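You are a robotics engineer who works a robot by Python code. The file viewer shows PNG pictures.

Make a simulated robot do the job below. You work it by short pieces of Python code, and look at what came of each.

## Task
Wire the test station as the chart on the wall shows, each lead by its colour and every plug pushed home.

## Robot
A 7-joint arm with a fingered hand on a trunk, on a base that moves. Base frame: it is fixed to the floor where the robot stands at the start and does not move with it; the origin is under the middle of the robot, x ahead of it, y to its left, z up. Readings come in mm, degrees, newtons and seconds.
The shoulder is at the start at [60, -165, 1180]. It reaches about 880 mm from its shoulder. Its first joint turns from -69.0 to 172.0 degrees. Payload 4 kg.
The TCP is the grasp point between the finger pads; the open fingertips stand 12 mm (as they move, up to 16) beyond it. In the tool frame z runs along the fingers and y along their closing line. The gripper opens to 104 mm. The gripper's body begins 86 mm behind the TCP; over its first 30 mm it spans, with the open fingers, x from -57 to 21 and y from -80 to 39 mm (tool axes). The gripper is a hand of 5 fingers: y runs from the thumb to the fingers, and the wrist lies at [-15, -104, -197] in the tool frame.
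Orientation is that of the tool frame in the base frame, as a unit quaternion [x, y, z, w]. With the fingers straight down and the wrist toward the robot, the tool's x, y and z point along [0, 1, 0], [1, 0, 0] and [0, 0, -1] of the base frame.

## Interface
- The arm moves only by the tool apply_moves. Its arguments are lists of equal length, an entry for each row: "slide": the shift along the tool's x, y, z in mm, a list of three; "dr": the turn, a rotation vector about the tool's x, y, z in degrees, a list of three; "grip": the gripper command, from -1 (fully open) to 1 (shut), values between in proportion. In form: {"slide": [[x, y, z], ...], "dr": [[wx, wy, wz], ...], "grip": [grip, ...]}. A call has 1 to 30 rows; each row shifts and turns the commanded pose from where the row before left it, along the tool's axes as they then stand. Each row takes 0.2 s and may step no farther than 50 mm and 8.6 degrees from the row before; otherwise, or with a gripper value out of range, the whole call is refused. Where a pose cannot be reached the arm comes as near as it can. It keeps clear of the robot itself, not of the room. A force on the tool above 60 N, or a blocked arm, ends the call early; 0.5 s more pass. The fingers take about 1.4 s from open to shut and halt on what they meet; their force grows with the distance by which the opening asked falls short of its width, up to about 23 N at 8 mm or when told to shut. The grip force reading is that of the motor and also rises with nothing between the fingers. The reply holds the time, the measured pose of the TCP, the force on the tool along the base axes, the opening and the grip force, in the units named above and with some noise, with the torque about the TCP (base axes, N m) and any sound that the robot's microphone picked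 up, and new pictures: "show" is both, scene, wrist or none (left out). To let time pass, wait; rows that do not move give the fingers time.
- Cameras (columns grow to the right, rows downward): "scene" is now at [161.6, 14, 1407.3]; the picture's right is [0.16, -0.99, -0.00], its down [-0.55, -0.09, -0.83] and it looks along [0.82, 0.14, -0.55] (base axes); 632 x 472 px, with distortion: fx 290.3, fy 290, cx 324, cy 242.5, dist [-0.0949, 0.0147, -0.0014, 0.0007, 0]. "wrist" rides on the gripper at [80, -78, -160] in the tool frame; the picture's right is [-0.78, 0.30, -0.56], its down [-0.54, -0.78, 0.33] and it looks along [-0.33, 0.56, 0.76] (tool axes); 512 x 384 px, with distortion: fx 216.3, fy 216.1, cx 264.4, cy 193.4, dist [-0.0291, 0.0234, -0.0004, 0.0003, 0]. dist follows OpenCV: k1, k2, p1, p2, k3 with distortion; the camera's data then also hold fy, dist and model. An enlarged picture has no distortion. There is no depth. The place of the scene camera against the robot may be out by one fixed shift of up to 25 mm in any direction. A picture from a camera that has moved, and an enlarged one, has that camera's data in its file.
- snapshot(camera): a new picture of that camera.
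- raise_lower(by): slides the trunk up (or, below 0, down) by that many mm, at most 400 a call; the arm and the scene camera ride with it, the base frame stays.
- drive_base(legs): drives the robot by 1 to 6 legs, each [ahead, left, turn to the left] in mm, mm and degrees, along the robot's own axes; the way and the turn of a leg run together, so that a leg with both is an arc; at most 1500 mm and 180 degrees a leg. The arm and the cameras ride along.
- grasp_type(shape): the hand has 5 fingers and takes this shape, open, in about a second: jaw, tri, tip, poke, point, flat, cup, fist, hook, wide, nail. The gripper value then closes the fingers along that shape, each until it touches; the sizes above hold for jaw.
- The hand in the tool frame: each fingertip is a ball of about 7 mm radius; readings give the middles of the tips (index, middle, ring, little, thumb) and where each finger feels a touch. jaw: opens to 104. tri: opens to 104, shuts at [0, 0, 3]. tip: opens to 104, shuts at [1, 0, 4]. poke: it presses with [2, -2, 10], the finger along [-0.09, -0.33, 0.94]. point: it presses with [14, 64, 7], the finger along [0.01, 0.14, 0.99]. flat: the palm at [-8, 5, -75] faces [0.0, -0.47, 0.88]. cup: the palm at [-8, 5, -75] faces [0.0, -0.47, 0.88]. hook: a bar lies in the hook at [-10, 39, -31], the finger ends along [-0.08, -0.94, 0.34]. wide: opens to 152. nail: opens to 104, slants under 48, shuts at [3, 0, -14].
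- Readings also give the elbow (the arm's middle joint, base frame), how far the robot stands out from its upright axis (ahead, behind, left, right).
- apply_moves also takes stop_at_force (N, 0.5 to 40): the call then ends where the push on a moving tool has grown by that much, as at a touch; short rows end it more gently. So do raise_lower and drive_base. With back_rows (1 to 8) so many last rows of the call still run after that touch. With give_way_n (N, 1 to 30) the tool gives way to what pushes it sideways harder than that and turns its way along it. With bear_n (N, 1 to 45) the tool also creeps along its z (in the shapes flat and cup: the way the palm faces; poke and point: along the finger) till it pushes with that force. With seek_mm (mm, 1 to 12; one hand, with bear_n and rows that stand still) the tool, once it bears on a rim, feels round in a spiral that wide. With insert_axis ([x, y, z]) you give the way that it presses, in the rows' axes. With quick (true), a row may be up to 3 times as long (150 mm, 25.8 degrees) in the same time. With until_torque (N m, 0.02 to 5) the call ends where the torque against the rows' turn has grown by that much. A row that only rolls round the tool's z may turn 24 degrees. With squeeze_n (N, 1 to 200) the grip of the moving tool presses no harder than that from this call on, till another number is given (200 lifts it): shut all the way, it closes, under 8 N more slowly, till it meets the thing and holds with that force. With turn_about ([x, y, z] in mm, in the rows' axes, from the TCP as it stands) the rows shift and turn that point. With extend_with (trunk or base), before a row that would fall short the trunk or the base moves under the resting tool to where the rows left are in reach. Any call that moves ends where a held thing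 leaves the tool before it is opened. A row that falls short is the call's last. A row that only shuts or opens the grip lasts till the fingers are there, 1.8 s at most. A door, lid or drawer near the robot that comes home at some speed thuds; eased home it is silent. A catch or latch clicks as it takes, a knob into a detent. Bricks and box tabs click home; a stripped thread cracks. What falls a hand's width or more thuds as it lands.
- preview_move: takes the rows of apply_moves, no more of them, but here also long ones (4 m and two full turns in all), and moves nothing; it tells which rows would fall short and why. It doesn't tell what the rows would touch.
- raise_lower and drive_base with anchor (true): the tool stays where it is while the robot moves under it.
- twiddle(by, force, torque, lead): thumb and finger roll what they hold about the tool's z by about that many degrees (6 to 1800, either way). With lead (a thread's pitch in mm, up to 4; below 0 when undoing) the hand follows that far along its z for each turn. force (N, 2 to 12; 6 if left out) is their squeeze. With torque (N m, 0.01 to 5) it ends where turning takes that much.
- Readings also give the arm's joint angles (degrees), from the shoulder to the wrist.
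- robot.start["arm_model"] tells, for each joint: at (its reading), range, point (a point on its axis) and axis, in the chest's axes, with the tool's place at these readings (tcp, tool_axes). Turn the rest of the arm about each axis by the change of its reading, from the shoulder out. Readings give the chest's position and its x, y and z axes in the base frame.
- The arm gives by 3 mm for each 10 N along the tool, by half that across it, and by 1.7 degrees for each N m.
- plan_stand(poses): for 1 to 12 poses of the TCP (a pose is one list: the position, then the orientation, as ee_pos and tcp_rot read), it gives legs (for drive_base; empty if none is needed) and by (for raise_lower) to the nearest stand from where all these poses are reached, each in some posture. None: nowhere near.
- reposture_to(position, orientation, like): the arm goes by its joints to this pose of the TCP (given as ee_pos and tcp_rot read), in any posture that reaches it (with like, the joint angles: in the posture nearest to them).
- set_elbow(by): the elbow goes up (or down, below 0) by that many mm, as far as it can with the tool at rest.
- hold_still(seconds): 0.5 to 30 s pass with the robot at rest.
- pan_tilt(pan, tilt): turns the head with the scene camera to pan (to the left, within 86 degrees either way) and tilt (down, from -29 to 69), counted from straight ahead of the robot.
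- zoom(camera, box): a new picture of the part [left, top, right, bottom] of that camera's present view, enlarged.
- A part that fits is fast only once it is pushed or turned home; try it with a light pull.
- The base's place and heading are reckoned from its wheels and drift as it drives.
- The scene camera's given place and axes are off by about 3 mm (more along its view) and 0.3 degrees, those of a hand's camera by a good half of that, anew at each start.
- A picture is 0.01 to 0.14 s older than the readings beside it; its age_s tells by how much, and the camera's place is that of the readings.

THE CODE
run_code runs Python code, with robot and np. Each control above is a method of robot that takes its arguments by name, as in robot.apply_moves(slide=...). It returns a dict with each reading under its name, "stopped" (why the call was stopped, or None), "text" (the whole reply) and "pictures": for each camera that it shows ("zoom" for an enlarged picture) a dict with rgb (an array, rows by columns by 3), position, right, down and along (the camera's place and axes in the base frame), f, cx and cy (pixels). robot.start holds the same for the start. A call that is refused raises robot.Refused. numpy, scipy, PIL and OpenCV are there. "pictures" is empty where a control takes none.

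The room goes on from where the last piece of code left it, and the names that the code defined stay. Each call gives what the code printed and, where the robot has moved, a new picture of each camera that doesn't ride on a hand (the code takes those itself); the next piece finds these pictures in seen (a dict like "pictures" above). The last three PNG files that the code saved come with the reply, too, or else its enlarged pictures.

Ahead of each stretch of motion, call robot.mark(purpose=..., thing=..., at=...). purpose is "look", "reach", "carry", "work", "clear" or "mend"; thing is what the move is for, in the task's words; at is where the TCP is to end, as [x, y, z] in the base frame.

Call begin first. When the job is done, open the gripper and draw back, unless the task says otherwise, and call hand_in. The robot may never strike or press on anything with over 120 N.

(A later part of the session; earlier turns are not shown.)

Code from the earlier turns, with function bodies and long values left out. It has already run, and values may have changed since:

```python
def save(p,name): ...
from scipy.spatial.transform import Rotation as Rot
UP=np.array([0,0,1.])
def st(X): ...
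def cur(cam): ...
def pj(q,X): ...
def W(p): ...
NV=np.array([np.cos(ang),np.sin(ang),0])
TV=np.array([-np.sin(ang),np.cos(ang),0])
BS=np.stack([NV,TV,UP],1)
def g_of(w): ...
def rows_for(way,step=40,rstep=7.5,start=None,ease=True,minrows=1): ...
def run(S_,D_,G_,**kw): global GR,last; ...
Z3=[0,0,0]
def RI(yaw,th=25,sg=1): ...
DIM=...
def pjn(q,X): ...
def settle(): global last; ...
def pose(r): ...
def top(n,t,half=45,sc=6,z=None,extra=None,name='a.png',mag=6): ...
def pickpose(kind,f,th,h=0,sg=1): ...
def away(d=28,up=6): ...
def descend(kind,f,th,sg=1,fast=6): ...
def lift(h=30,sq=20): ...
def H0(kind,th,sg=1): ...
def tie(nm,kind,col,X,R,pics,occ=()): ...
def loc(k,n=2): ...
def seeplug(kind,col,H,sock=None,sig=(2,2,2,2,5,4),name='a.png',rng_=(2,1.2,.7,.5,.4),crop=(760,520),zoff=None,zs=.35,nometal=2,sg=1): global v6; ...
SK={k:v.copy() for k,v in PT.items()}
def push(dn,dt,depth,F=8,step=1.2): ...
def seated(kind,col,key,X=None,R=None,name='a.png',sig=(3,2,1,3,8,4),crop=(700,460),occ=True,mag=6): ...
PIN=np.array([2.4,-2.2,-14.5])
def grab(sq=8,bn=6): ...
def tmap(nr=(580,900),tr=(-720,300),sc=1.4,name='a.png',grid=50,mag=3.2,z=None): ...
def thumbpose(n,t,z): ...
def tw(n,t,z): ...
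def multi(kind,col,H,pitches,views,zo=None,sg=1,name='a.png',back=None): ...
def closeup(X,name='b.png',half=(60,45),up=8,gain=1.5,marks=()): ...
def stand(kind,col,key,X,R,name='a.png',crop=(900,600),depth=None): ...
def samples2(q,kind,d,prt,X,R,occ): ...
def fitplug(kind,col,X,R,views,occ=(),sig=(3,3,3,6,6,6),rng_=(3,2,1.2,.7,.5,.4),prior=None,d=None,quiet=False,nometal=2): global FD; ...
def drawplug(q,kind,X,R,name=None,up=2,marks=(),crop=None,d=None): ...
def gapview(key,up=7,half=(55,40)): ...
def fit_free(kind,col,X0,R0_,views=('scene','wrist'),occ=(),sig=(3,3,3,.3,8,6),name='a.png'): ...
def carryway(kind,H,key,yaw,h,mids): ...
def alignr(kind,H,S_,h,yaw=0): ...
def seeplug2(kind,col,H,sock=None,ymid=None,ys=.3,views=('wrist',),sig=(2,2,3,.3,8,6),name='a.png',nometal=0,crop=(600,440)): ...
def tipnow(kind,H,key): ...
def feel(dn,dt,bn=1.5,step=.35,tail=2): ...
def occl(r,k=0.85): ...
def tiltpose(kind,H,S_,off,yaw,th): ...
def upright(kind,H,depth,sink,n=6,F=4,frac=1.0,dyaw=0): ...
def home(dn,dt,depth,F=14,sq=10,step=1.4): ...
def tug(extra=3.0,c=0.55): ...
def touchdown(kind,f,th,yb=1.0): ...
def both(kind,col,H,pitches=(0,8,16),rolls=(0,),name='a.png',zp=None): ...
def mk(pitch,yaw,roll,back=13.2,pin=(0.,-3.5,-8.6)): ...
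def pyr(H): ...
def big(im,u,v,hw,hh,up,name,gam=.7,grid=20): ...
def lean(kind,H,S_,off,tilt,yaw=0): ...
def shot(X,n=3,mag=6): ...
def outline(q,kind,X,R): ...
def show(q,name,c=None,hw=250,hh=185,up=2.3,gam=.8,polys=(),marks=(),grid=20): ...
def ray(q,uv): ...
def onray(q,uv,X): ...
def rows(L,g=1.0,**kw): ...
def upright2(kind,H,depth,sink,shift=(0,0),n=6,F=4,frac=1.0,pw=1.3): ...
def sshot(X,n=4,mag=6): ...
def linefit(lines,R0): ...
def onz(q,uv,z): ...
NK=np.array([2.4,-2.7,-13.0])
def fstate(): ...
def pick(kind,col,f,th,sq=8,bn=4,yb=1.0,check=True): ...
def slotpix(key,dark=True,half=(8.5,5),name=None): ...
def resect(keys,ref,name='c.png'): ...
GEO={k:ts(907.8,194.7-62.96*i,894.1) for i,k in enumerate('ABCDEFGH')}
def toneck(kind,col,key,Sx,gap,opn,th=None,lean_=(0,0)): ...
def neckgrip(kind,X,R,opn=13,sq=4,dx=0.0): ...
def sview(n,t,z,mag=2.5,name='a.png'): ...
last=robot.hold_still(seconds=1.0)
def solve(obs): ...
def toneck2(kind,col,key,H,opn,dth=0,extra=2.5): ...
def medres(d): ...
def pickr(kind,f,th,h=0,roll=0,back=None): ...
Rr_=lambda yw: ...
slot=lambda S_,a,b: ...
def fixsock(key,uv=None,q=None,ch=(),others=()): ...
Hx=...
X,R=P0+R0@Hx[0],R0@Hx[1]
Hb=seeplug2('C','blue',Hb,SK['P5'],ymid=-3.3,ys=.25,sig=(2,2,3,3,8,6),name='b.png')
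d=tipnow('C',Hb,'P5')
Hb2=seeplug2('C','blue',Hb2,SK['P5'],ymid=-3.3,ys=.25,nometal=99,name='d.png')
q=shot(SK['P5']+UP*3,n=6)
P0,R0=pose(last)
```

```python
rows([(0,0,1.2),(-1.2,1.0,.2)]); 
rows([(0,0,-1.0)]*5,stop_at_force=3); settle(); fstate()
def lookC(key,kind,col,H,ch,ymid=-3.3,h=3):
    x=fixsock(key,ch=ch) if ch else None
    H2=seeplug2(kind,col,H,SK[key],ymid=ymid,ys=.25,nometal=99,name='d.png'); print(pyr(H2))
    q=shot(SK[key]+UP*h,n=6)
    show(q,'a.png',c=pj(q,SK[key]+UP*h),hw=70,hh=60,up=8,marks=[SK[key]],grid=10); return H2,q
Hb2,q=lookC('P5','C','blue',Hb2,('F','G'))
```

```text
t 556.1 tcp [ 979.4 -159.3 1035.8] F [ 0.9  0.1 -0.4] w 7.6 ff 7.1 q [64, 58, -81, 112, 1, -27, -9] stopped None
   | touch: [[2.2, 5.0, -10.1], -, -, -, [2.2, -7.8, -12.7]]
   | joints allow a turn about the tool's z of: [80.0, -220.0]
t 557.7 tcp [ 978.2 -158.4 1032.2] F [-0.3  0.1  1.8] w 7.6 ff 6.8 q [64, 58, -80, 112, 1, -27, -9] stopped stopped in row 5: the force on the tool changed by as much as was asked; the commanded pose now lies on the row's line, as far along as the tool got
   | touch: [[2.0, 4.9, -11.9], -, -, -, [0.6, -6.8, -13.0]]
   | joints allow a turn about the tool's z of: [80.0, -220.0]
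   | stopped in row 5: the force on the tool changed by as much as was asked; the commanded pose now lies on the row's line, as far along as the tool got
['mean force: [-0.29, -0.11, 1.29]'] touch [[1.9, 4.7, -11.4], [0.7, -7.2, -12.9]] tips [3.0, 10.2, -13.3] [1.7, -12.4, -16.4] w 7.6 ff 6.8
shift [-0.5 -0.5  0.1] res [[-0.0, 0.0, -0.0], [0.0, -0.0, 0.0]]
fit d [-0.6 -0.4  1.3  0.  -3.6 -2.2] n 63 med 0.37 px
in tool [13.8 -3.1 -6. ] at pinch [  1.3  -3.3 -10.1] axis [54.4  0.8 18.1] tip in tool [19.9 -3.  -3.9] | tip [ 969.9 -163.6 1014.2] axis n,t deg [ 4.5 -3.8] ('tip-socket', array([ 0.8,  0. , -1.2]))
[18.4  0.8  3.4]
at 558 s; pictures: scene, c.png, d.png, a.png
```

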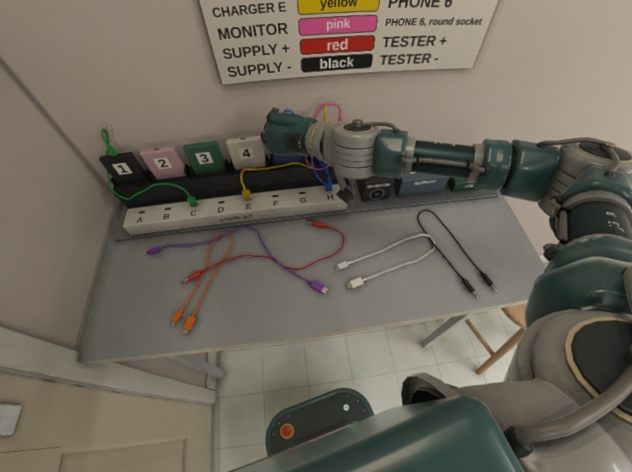

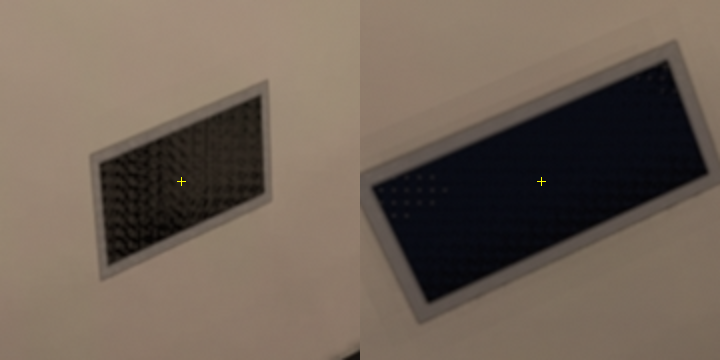

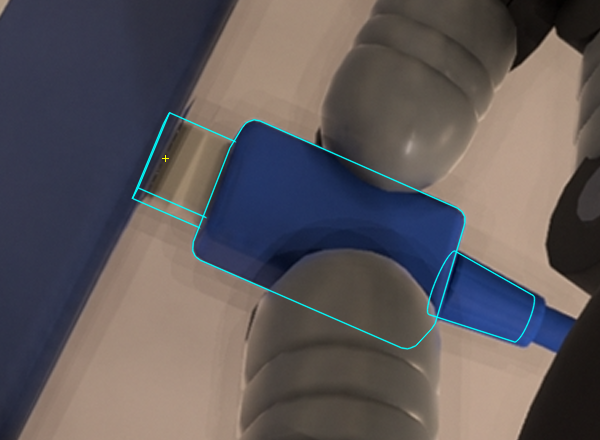

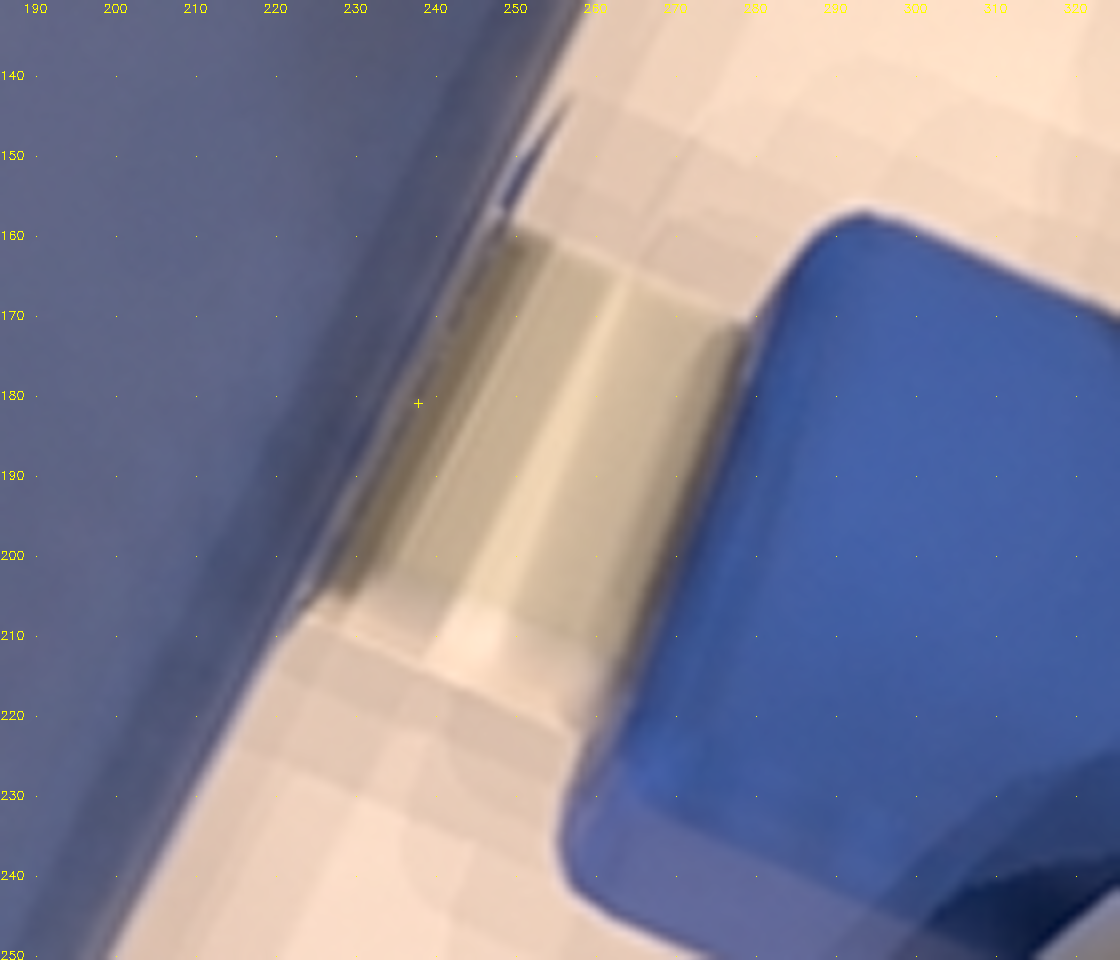

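```python
rows([(.9,-.8,0),(.5,-.4,-.5)],squeeze_n=11); fstate()
rows([(0,0,-1.1)]*6,stop_at_force=9,squeeze_n=11); settle(); fstate()
Hb2,q=lookC('P5','C','blue',Hb2,('F','G'))
```

```text
t 558.9 tcp [ 979.3 -157.7 1034.4] F [-0.6  1.5  2.7] w 6.3 ff 11.0 q [64, 58, -80, 112, 1, -26, -9] stopped None
   | touch: [[2.7, 5.3, -10.4], -, -, -, [0.7, -6.7, -12.3]]
   | joints allow a turn about the tool's z of: [80.0, -220.0]
[] touch [[2.7, 5.3, -10.4], [0.7, -6.7, -12.3]] tips [4.9, 10.3, -13.5] [1.6, -11.4, -15.2] w 6.3 ff 11.0
t 560.5 tcp [ 980.7 -158.  1026.3] F [-0.6  2.6  5.4] w 5.1 ff 11.5 q [63, 57, -80, 111, 0, -26, -8] stopped None
   | touch: [[0.8, 5.4, -8.0], -, -, -, [-2.7, -7.2, -9.3]]
   | joints allow a turn about the tool's z of: [80.0, -220.0]
['mean force: [-1.42, 2.85, 5.13]'] touch [[0.6, 4.4, -7.7], [-1.9, -6.8, -9.1]] tips [3.5, 9.6, -12.0] [0.8, -11.9, -14.3] w 5.1 ff 11.0
shift [ 0.6 -0.  -1. ] res [[-0.03, 0.0, -0.03], [0.03, -0.0, 0.03]]
fit d [-2.3  0.6  2.1  0.   2.8  2.1] n 58 med 0.35 px
in tool [11.  -2.6 -4.7] at pinch [-0.7 -3.3 -7.9] axis [55.1  3.1 15.5] tip in tool [17.1 -2.3 -2.9] | tip [ 973.8 -162.1 1010.5] axis n,t deg [ 1.9 -1.4] ('tip-socket', array([ 3.6,  1.2, -3.8]))
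[15.7  3.1  3.4]
at 561 s; pictures: scene, c.png, d.png, a.png
```

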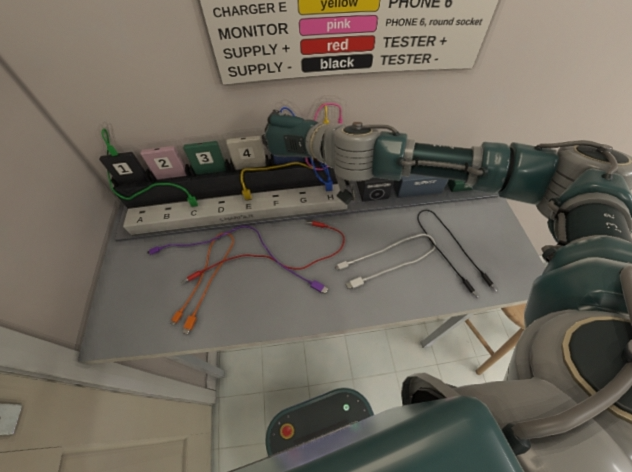

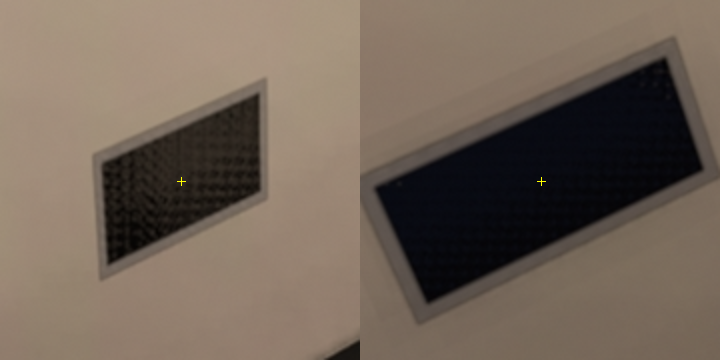

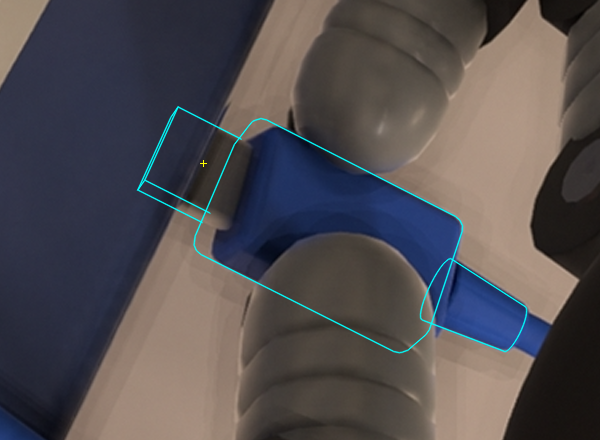

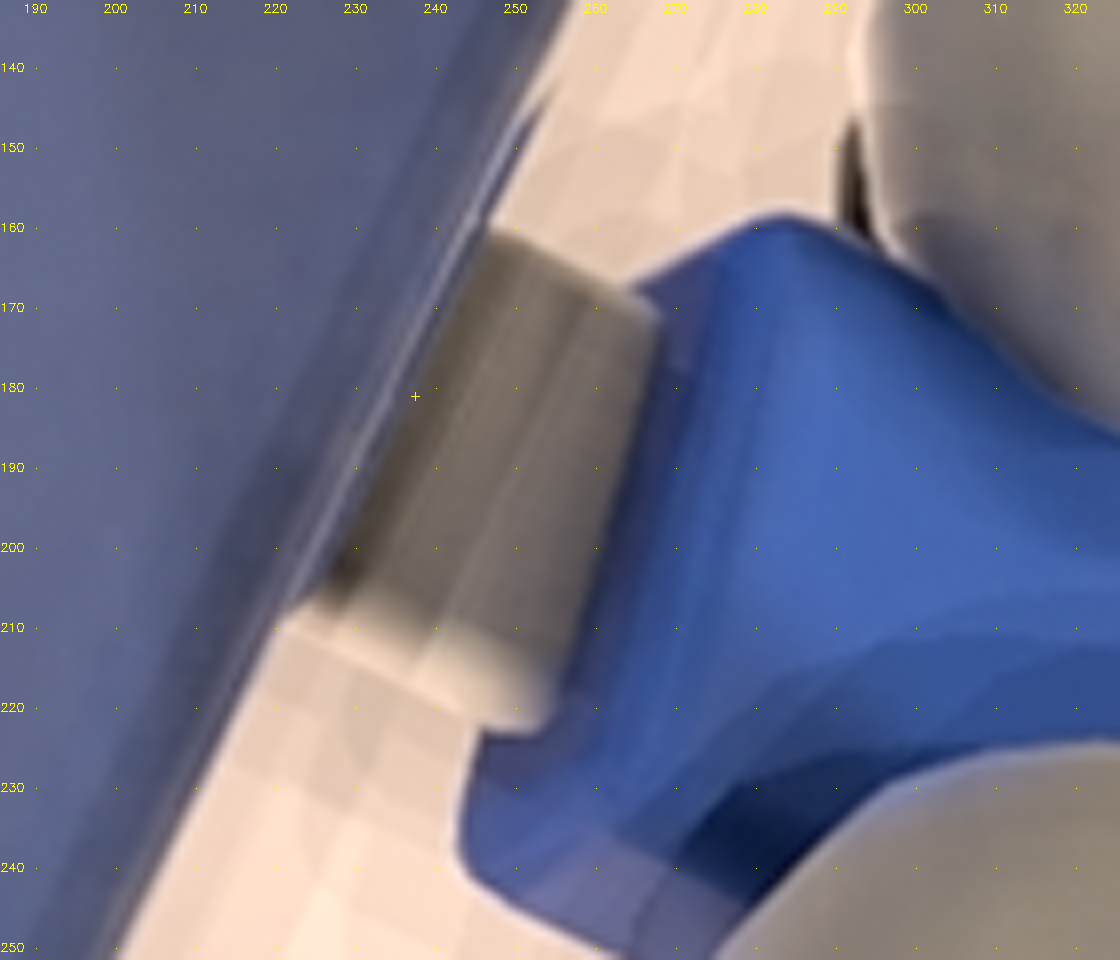

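```python
P0,R0=pose(last)
for pt in (-15,-5):
    Hx=seeplug2('C','blue',mk(pt,3,3,back=10,pin=(0,-3.3,-6)),SK['P5'],ys=0,sig=(3,3,2,3,10,6),nometal=99,name='d.png'); print(pyr(Hx))
save(cur('wrist'),'b.png'); print(last['ft_torque'])
```

```text
fit d [ -0.5  -0.3   2.5   0.2 -18.3  -5.1] n 62 med 0.40 px
in tool [ 9.8 -3.3 -6.1] at pinch [-0.7 -2.7 -6.7] axis [57.1 -3.2  3. ] tip in tool [16.2 -3.6 -5.8] | tip [ 971.3 -163.4 1012.2] axis n,t deg [-10.4  -8.3] ('tip-socket', array([ 1.1, -0.2, -2.1]))
[ 3.  -3.2  3.2]
fit d [-0.5 -0.1  1.4  0.6 -9.6 -5.2] n 64 med 0.33 px
in tool [ 9.6 -2.9 -5.4] at pinch [-0.7 -2.4 -6.2] axis [57.1 -2.8  4.3] tip in tool [16.  -3.2 -5. ] | tip [ 972.2 -163.  1012.2] axis n,t deg [-9.2 -7.8] ('tip-socket', array([ 2. ,  0.3, -2.1]))
[ 4.3 -2.8  3.6]
[0.0, 0.03, -0.03]
at 561 s; pictures: d.png, b.png
```

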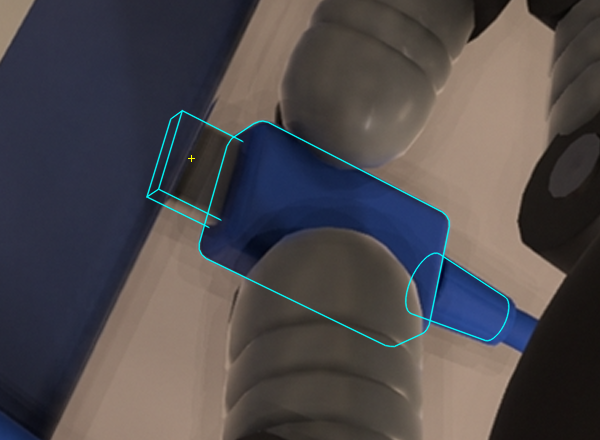

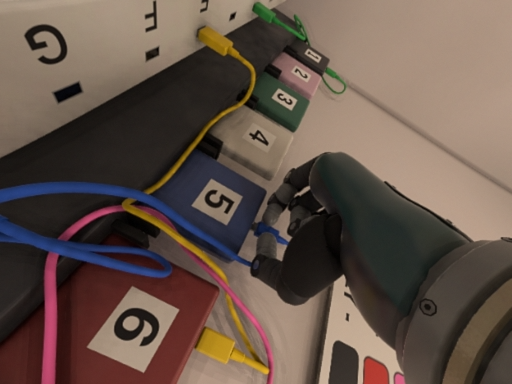

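```python
q=shot(SK['P5']+UP*14,n=8)
show(q,'a.png',c=pj(q,SK['P5']+UP*14),hw=125,hh=100,up=4.6,marks=[SK['P5']],grid=10,gam=.6)
for nm,v in (('up',UP),('t',TV)):
    a_=pj(q,SK['P5']+UP*14); b_=pj(q,SK['P5']+UP*14+v*5); print(nm,np.degrees(np.arctan2(*(b_-a_)[::-1])))
```

```text
up 29.12194636924761
t -67.86385135894994
at 561 s; pictures: a.png
```

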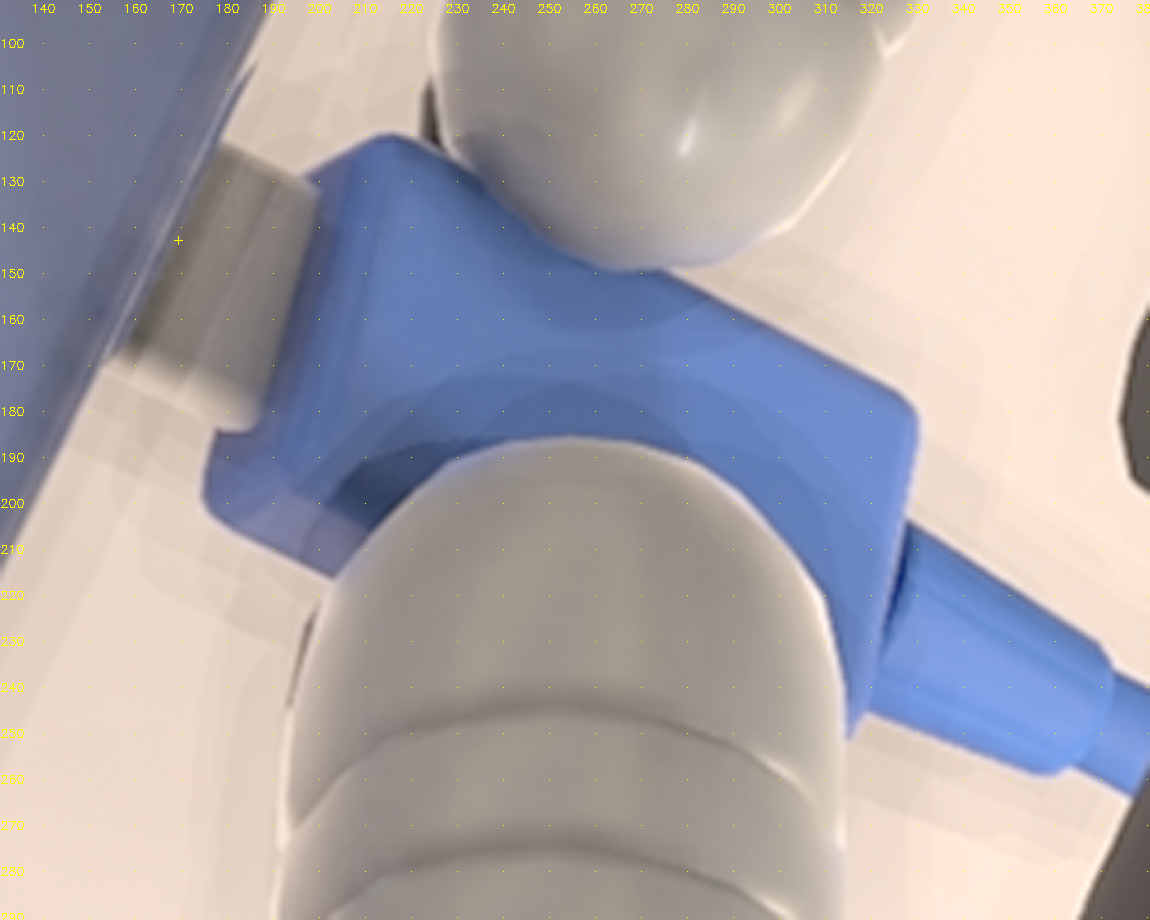

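```python
L=[(q,(222,122.3),(324,174.7),0,.4),(q,(182,205.5),(203,216),0,1.5),(q,(200,135),(188.5,178),1,.8),(q,(329.5,190),(321.5,233),1,.8),(q,(198,128),(211,121),2,3)]
Rl=linefit(L,P0@np.zeros(3)*0+R0@Hx[1])
print('in tool',pyr((None,R0.T@Rl)))
X,R=fitplug('C','blue',P0+R0@Hx[0],Rl,[q],occl(last),sig=(3,3,3,.3,.3,.3),nometal=99,prior=lambda X,R:np.array([(X+R[:,0]*((SK['P5'][2]-X[2])/R[2,0])-SK['P5'])@NV/.15]))
print('tip',st(X+R[:,0]*6.4-SK['P5']),'in tool',R0.T@(X-P0),'body mid - pin',st(X-R[:,0]*10-(P0+R0@PIN)))
drawplug(q,'C',X,R,'a.png',up=4,crop=(1140,880),marks=[SK['P5']])
```

```text
axis n,t [-11.6  -9.2] yaw 1.5 res [-0.2  0.5  0.3 -0.3  0.2] sd [1.5 2.1 2.1]
in tool [ 1.7 -4.1  2.6]
fit d [ 0.8 -1.1 -2.   0.   0.   0.1] n 61 med 0.44 px
tip [-0.4 -1.  -2.2] in tool [10.4 -4.  -7.5] body mid - pin [ 7.1 -0.6  0.4]
at 561 s; pictures: a.png
```

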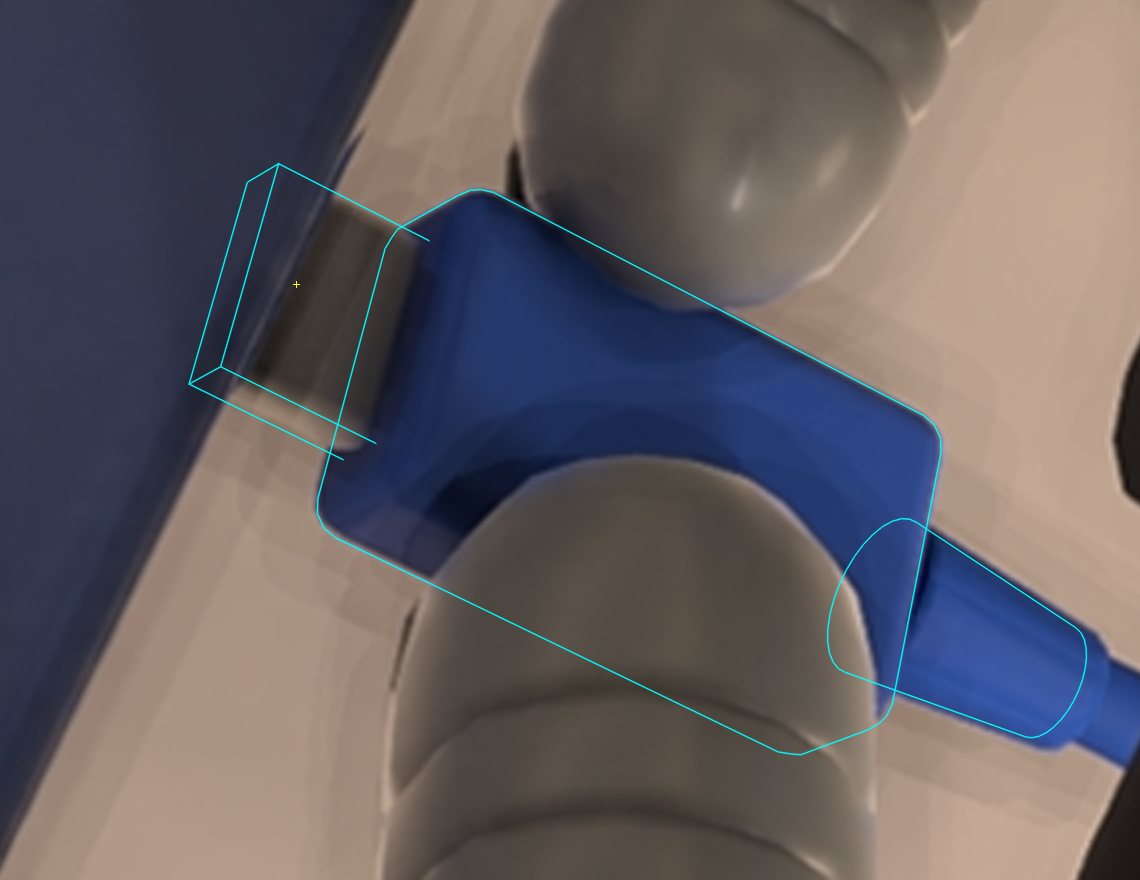

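```python
rows([(-.8,-.6,.6),(-1.1,-.9,.3),(-1.1,-.9,0)],squeeze_n=5); settle(); fstate()
x=fixsock('P5',ch=('F','G'))
def standC(kind,col,key,X,R,name='a.png',n=5,sig=(3,3,3,2,6,6)):
    S_=SK[key]; q=shot(S_+UP*(14 if kind=='C' else 18),n=n,mag=6)
    X,R=fitplug(kind,col,X,R,[q],occl(last),sig=sig,nometal=99,rng_=(3,2,1.2,.7,.5,.4),prior=lambda X,R:np.array([(X+R[:,0]*((S_[2]-X[2])/R[2,0])-S_)@NV/.15]))
    P0,R0=pose(last); nk=X-R[:,0]*(DIM[kind]['L']+6.3)
    print(key,'tip',st(X+R[:,0]*DIM[kind]['l']-S_),'axis n,t',(BS.T@R)[:2,0]*57.3,'yaw %.1f'%(-(BS.T@R)[0,1]*57.3*np.sign((BS.T@R)[1,1])),'| neck-socket',st(nk-S_),'neck-NK in tool',R0.T@(nk-P0)-NK)
    drawplug(q,kind,X,R,name,up=3.4,crop=(1140,880),marks=[S_]); return X,R
Ru=Rot.from_rotvec(np.zeros(3)).as_matrix()@np.stack([-UP,TV,np.cross(-UP,TV)],1)
X,R=standC('C','blue','P5',SK['P5']+UP*4.2,Ru)
X,R=standC('C','blue','P5',X,R)
```

```text
t 562.1 tcp [ 977.1 -159.7 1026.3] F [0.1 3.6 2.9] w 5.4 ff 5.0 q [62, 58, -80, 112, 0, -26, -8] stopped None
   | touch: [[1.9, 4.5, -8.1], -, -, -, [-2.4, -8.3, -7.1]]
   | joints allow a turn about the tool's z of: [80.0, -220.0]
['mean force: [-0.87, 2.48, 2.62]'] touch [[1.8, 5.1, -8.6], [-2.4, -8.5, -6.8]] tips [2.9, 10.2, -11.4] [2.2, -13.4, -15.0] w 5.4 ff 5.1
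shift [-0.5  0.5 -0.9] res [[-0.01, 0.0, -0.01], [0.01, -0.0, 0.01]]
fit d [-0.2 -0.8  0.5  1.1  6.3  0.3] n 59 med 0.33 px
P5 tip [-0.2 -0.7 -1.9] axis n,t [-6.3  0.4] yaw -1.1 | neck-socket [ 3.6 -0.9 32.3] neck-NK in tool [-20.8  -2.5   3.7]
fit d [-0.   0.   0.   0.3  0.3 -0.1] n 59 med 0.33 px
P5 tip [-0.2 -0.7 -1.9] axis n,t [-6.6  0.3] yaw -1.4 | neck-socket [ 3.8 -0.8 32.3] neck-NK in tool [-20.9  -2.4   3.9]
at 563 s; pictures: scene, c.png, a.png
```

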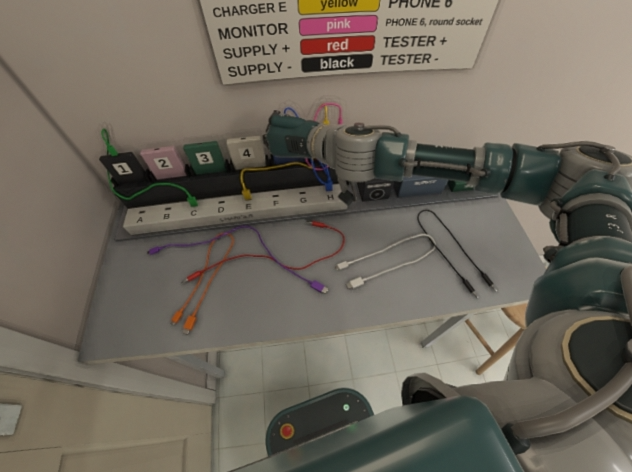

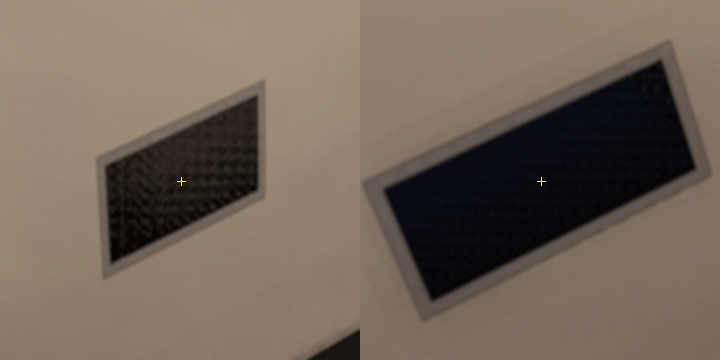

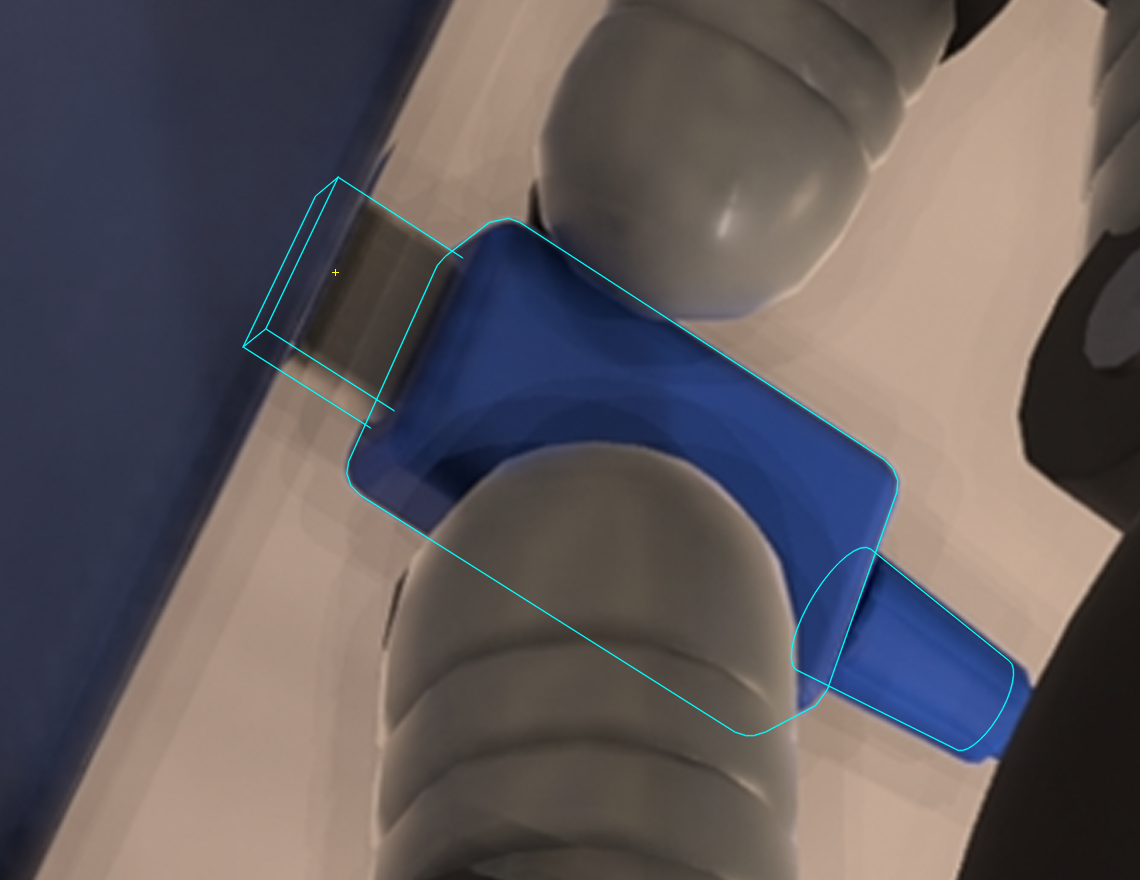

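```python
rows([(-1.3,.3,0)],squeeze_n=4)
P0,R0=pose(last)
nk=SK['P5']+BS@np.array([1.0,0,32.3+2.0]); Rn=RI(0,16); w=(nk-Rn@NK,Rn)
robot.mark(purpose='reach',thing='neck of blue plug in phone 5',at=w[0].tolist())
S_,D_,_,_=rows_for([w],step=10,rstep=5); n=len(S_)
run([Z3]+list(S_),[Z3]+list(D_),[g_of(19)]*(n+1)); settle()
x=fixsock('P5',ch=('F','G'))
X,R=standC('C','blue','P5',SK['P5']+UP*4.4,Ru)
X,R=standC('C','blue','P5',X,R); save(cur('wrist'),'b.png')
```

```text
t 563.3 tcp [ 976.3 -161.8 1025.8] F [-0.1  1.8  2.8] w 5.9 ff 4.1 q [62, 58, -80, 112, -1, -26, -8] stopped None
   | touch: [[2.5, 6.1, -6.5], -, -, -, [-1.4, -7.0, -7.6]]
   | joints allow a turn about the tool's z of: [80.0, -210.0]
t 565.1 tcp [ 982.3 -159.2 1047.9] F [-0.8  0.2 -0.3] w 19.5 ff 0.1 q [64, 57, -78, 113, 3, -29, -6] stopped None
   | joints allow a turn about the tool's z of: [130.0, -220.0]
shift [ 4.9  6.3 -6.3] res [[0.11, 0.0, 0.09], [-0.11, -0.0, -0.09]]
fit d [ 0.7 -7.2 -0.3  0.1 -4.  -7.5] n 41 med 1.04 px
P5 tip [ 0.2 -8.  -2.6] axis n,t [ 3.9 -7.5] yaw -0.4 | neck-socket [-2.2 -3.5 31.4] neck-NK in tool [7.6 1.7 5.2]
fit d [-3.6  1.6 -0.3 -0.1 -2.1 16.2] n 54 med 0.21 px
P5 tip [-0.1 -4.2  0.8] axis n,t [5.9 8.7] yaw 1.1 | neck-socket [-3.6 -9.4 34.6] neck-NK in tool [ 5.  -4.2  2.9]
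at 566 s; pictures: scene, c.png, a.png, b.png
```

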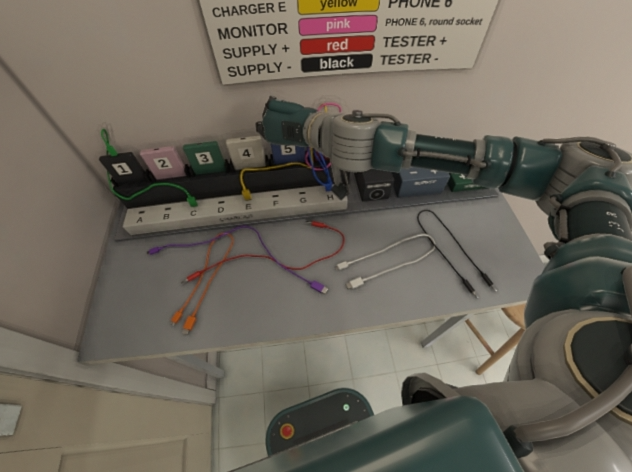

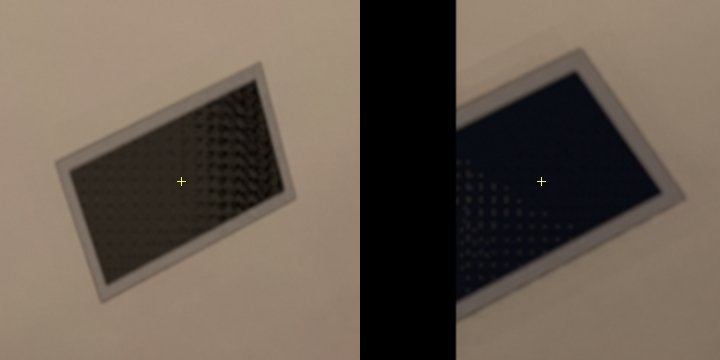

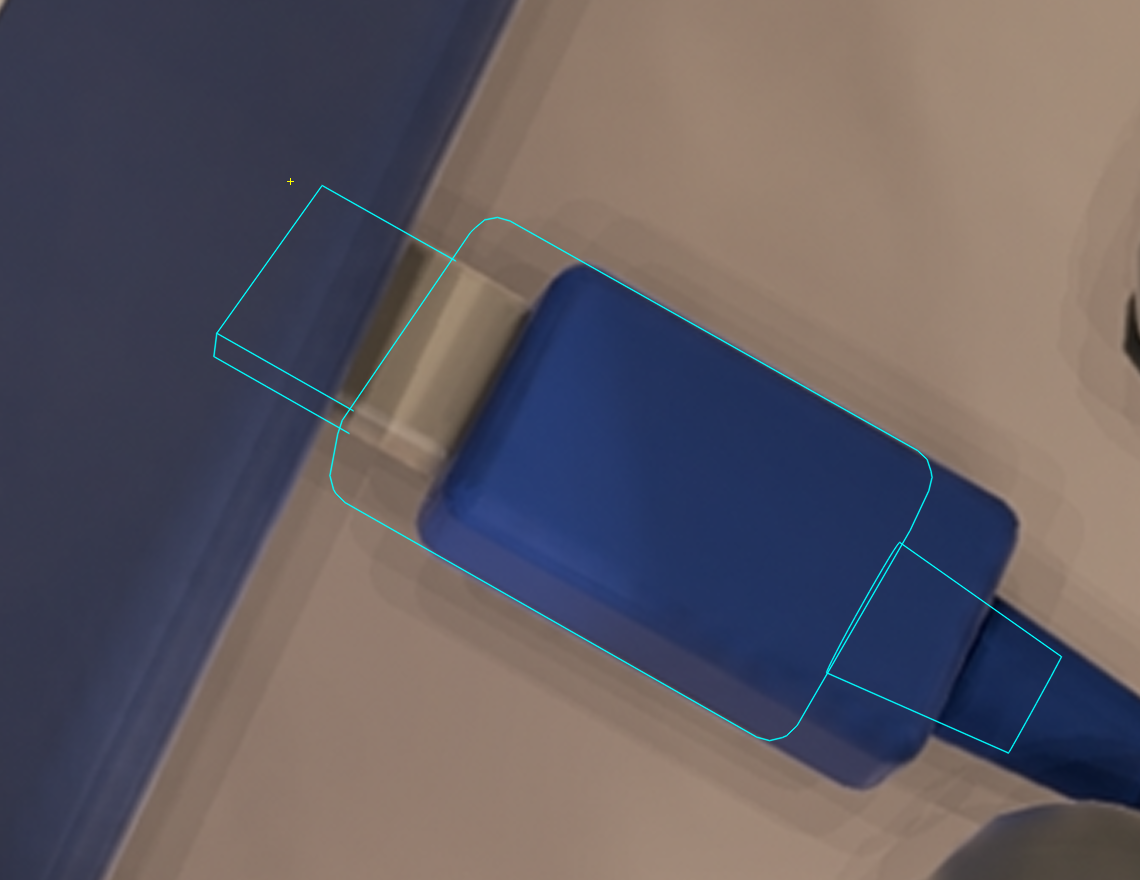

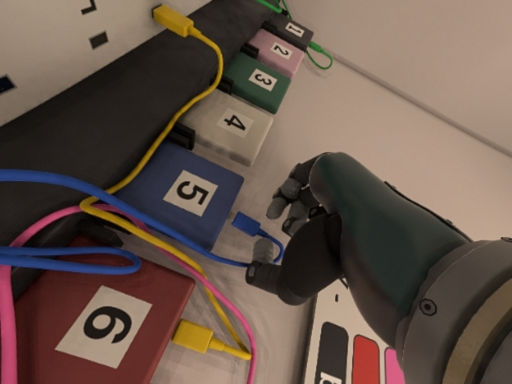

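```python
SK['P5']=GEO['P5'].copy()
x=fixsock('P5',ch=('F','D'))
X,R=standC('C','blue','P5',SK['P5']+UP*4.6,Ru)
X,R=standC('C','blue','P5',X,R)
```

```text
shift [ 17.6  19.6 -18.3] res [[1.86, -0.09, 1.44], [-1.86, 0.09, -1.44]]
fit d [0. 0. 0. 0. 0. 0.] n 0 med nan px
P5 tip [ 0.   0.  -1.8] axis n,t [0. 0.] yaw -0.0 | neck-socket [ 0.   0.  32.6] neck-NK in tool [13.8 18.5 22.5]
fit d [-0.4 -0.   0.  -0.   0.  -0.1] n 1 med 0.04 px
P5 tip [-0.  -0.  -1.4] axis n,t [-0.  -0.1] yaw 0.0 | neck-socket [ 0.  0. 33.] neck-NK in tool [13.4 18.5 22.4]
at 566 s; pictures: c.png, a.png
```

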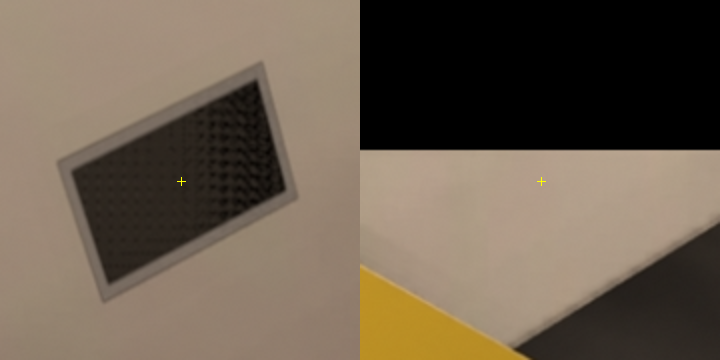

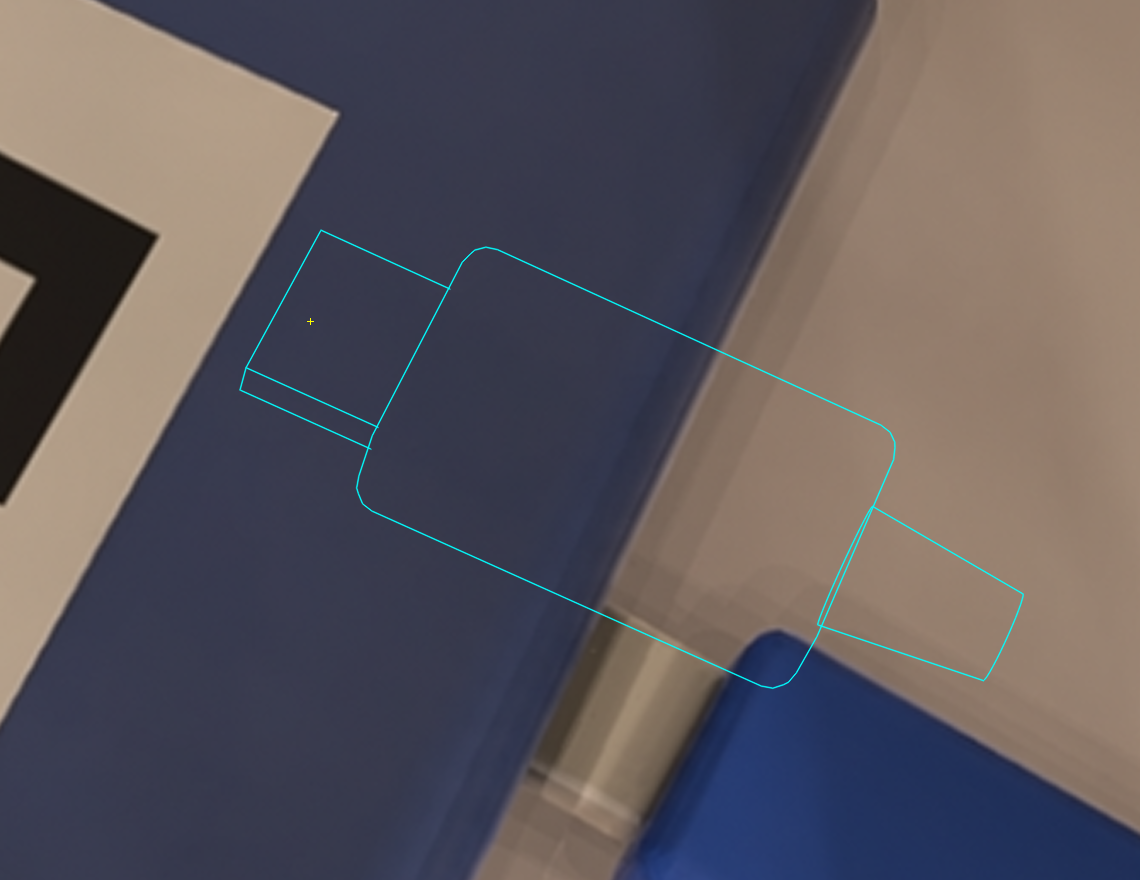

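```python
def solve(obs,sp=1.3,so=.2):
    A=[np.eye(3)*so/sp];b=[np.zeros(3)]
    for q_,uv,G in obs:
        c,d=ray(q_,uv); M=np.eye(3)-np.outer(d,d); A.append(M); b.append(M@(c-G))
    x=np.linalg.lstsq(np.vstack(A),np.concatenate(b),rcond=None)[0]; res=(np.vstack(A)@x-np.concatenate(b))[3:]
    print('shift',st(x),'res',np.round(res.reshape(-1,3)@BS,2).tolist()); return x
def visible(X,m=22):
    p=W(cur('wrist')); d=X-np.array(p['position']); z=d@np.array(p['along']); u=p['cx']+p['f']*(d@np.array(p['right']))/z; v=p['cy']+p['f']*(d@np.array(p['down']))/z
    m=max(m*.5,p['f']*9/z); return z>0 and m<u<512-m and m<v<384-m
SK['P5']=GEO['P5'].copy(); print([(k,visible(GEO[k])) for k in 'DFG'])
x=fixsock('P5',ch=('F',))
X,R=standC('C','blue','P5',SK['P5']+UP*4.6,Ru)
X,R=standC('C','blue','P5',X,R)
```

```text
[('D', np.False_), ('F', np.True_), ('G', np.False_)]
shift [-0.3  0.1 -0.2] res [[0.01, -0.0, 0.0]]
fit d [-0.2 -1.1  0.5  2.   5.1  3.6] n 89 med 0.41 px
P5 tip [-0.1 -0.7 -1.6] axis n,t [-5.   3.7] yaw -2.2 | neck-socket [ 2.9 -2.9 32.6] neck-NK in tool [ 0.6 -4.   3. ]
fit d [ 0.  -0.  -0.1  2.3 -0.6  0.3] n 89 med 0.29 px
P5 tip [-0.1 -0.7 -1.6] axis n,t [-4.3  4. ] yaw -4.5 | neck-socket [ 2.5 -3.1 32.6] neck-NK in tool [ 0.7 -4.2  2.6]
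at 566 s; pictures: c.png, a.png
```

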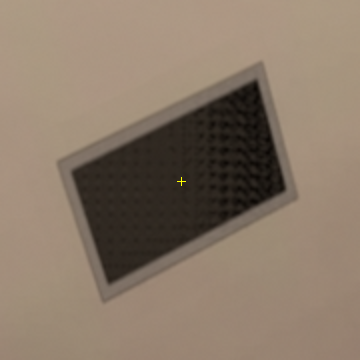

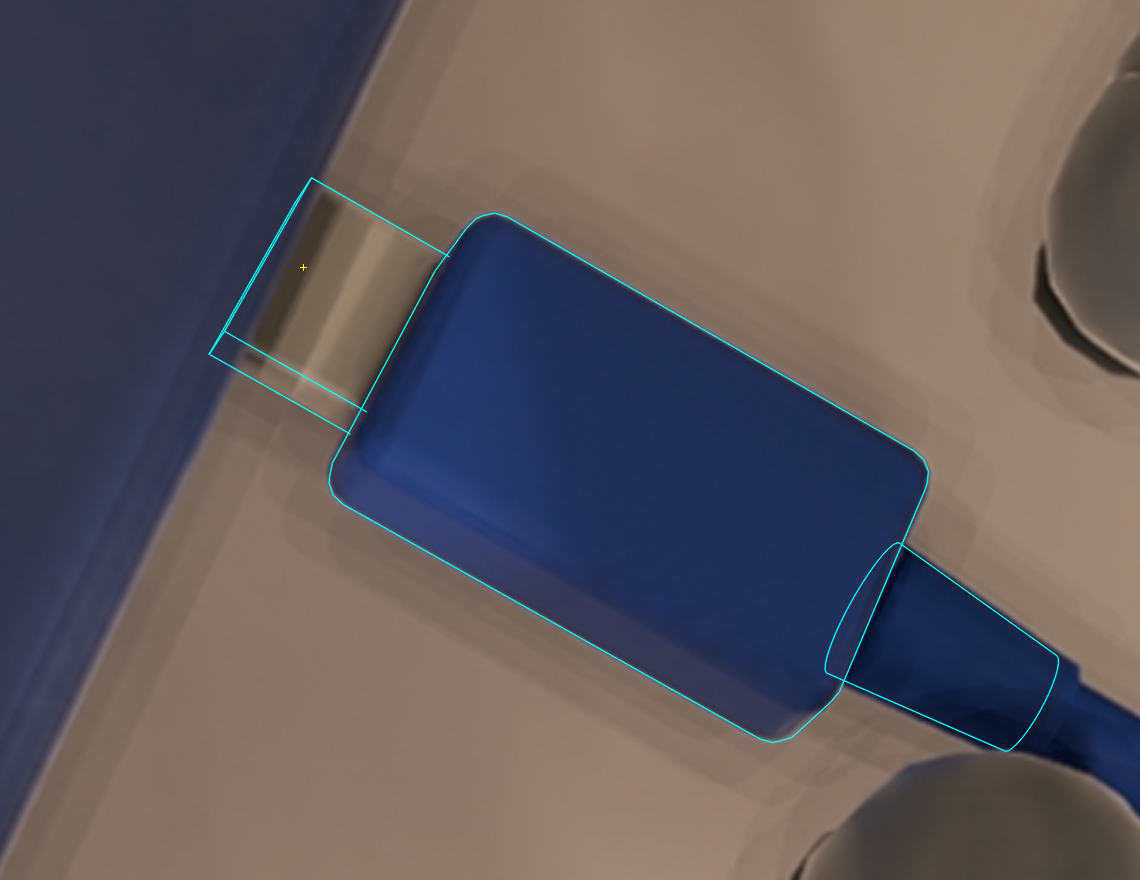

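```python
P0,R0=pose(last); d=R0.T@(X-R[:,0]*(DIM['C']['L']+6.3)-P0)-NK+[-1.2,.8,0]; print(d)
run([d,Z3],[Z3]*2,[g_of(15),1.0],squeeze_n=4); settle(); fstate()
x=fixsock('P5',ch=('F',))
X,R=standC('C','blue','P5',X,R)
```

```text
[-0.5 -3.4  2.6]
t 567.3 tcp [ 985.4 -163.4 1048.2] F [0.7 0.5 1.2] w 2.9 ff 2.7 q [64, 58, -78, 112, 3, -28, -6] stopped None
   | touch: [[7.6, 3.7, -12.8], -, -, -, [1.7, -4.8, -14.3]]
   | joints allow a turn about the tool's z of: [120.0, -220.0]
['mean force: [0.25, 0.39, 0.76]'] touch [[8.3, 3.6, -12.6], [2.0, -5.3, -14.7]] tips [4.5, 5.5, -14.5] [3.4, -10.2, -16.3] w 2.6 ff 3.5
shift [ 0.1 -0.1 -0.1] res [[-0.0, 0.0, 0.0]]
fit d [-0.5 -0.7  0.3  0.3 -1.2  1.4] n 69 med 0.17 px
P5 tip [-0.1 -1.1 -1.2] axis n,t [-3.   5.3] yaw -4.9 | neck-socket [ 1.8 -4.3 33. ] neck-NK in tool [ 1.3 -1.5 -0.5]
at 568 s; pictures: scene, c.png, a.png
```

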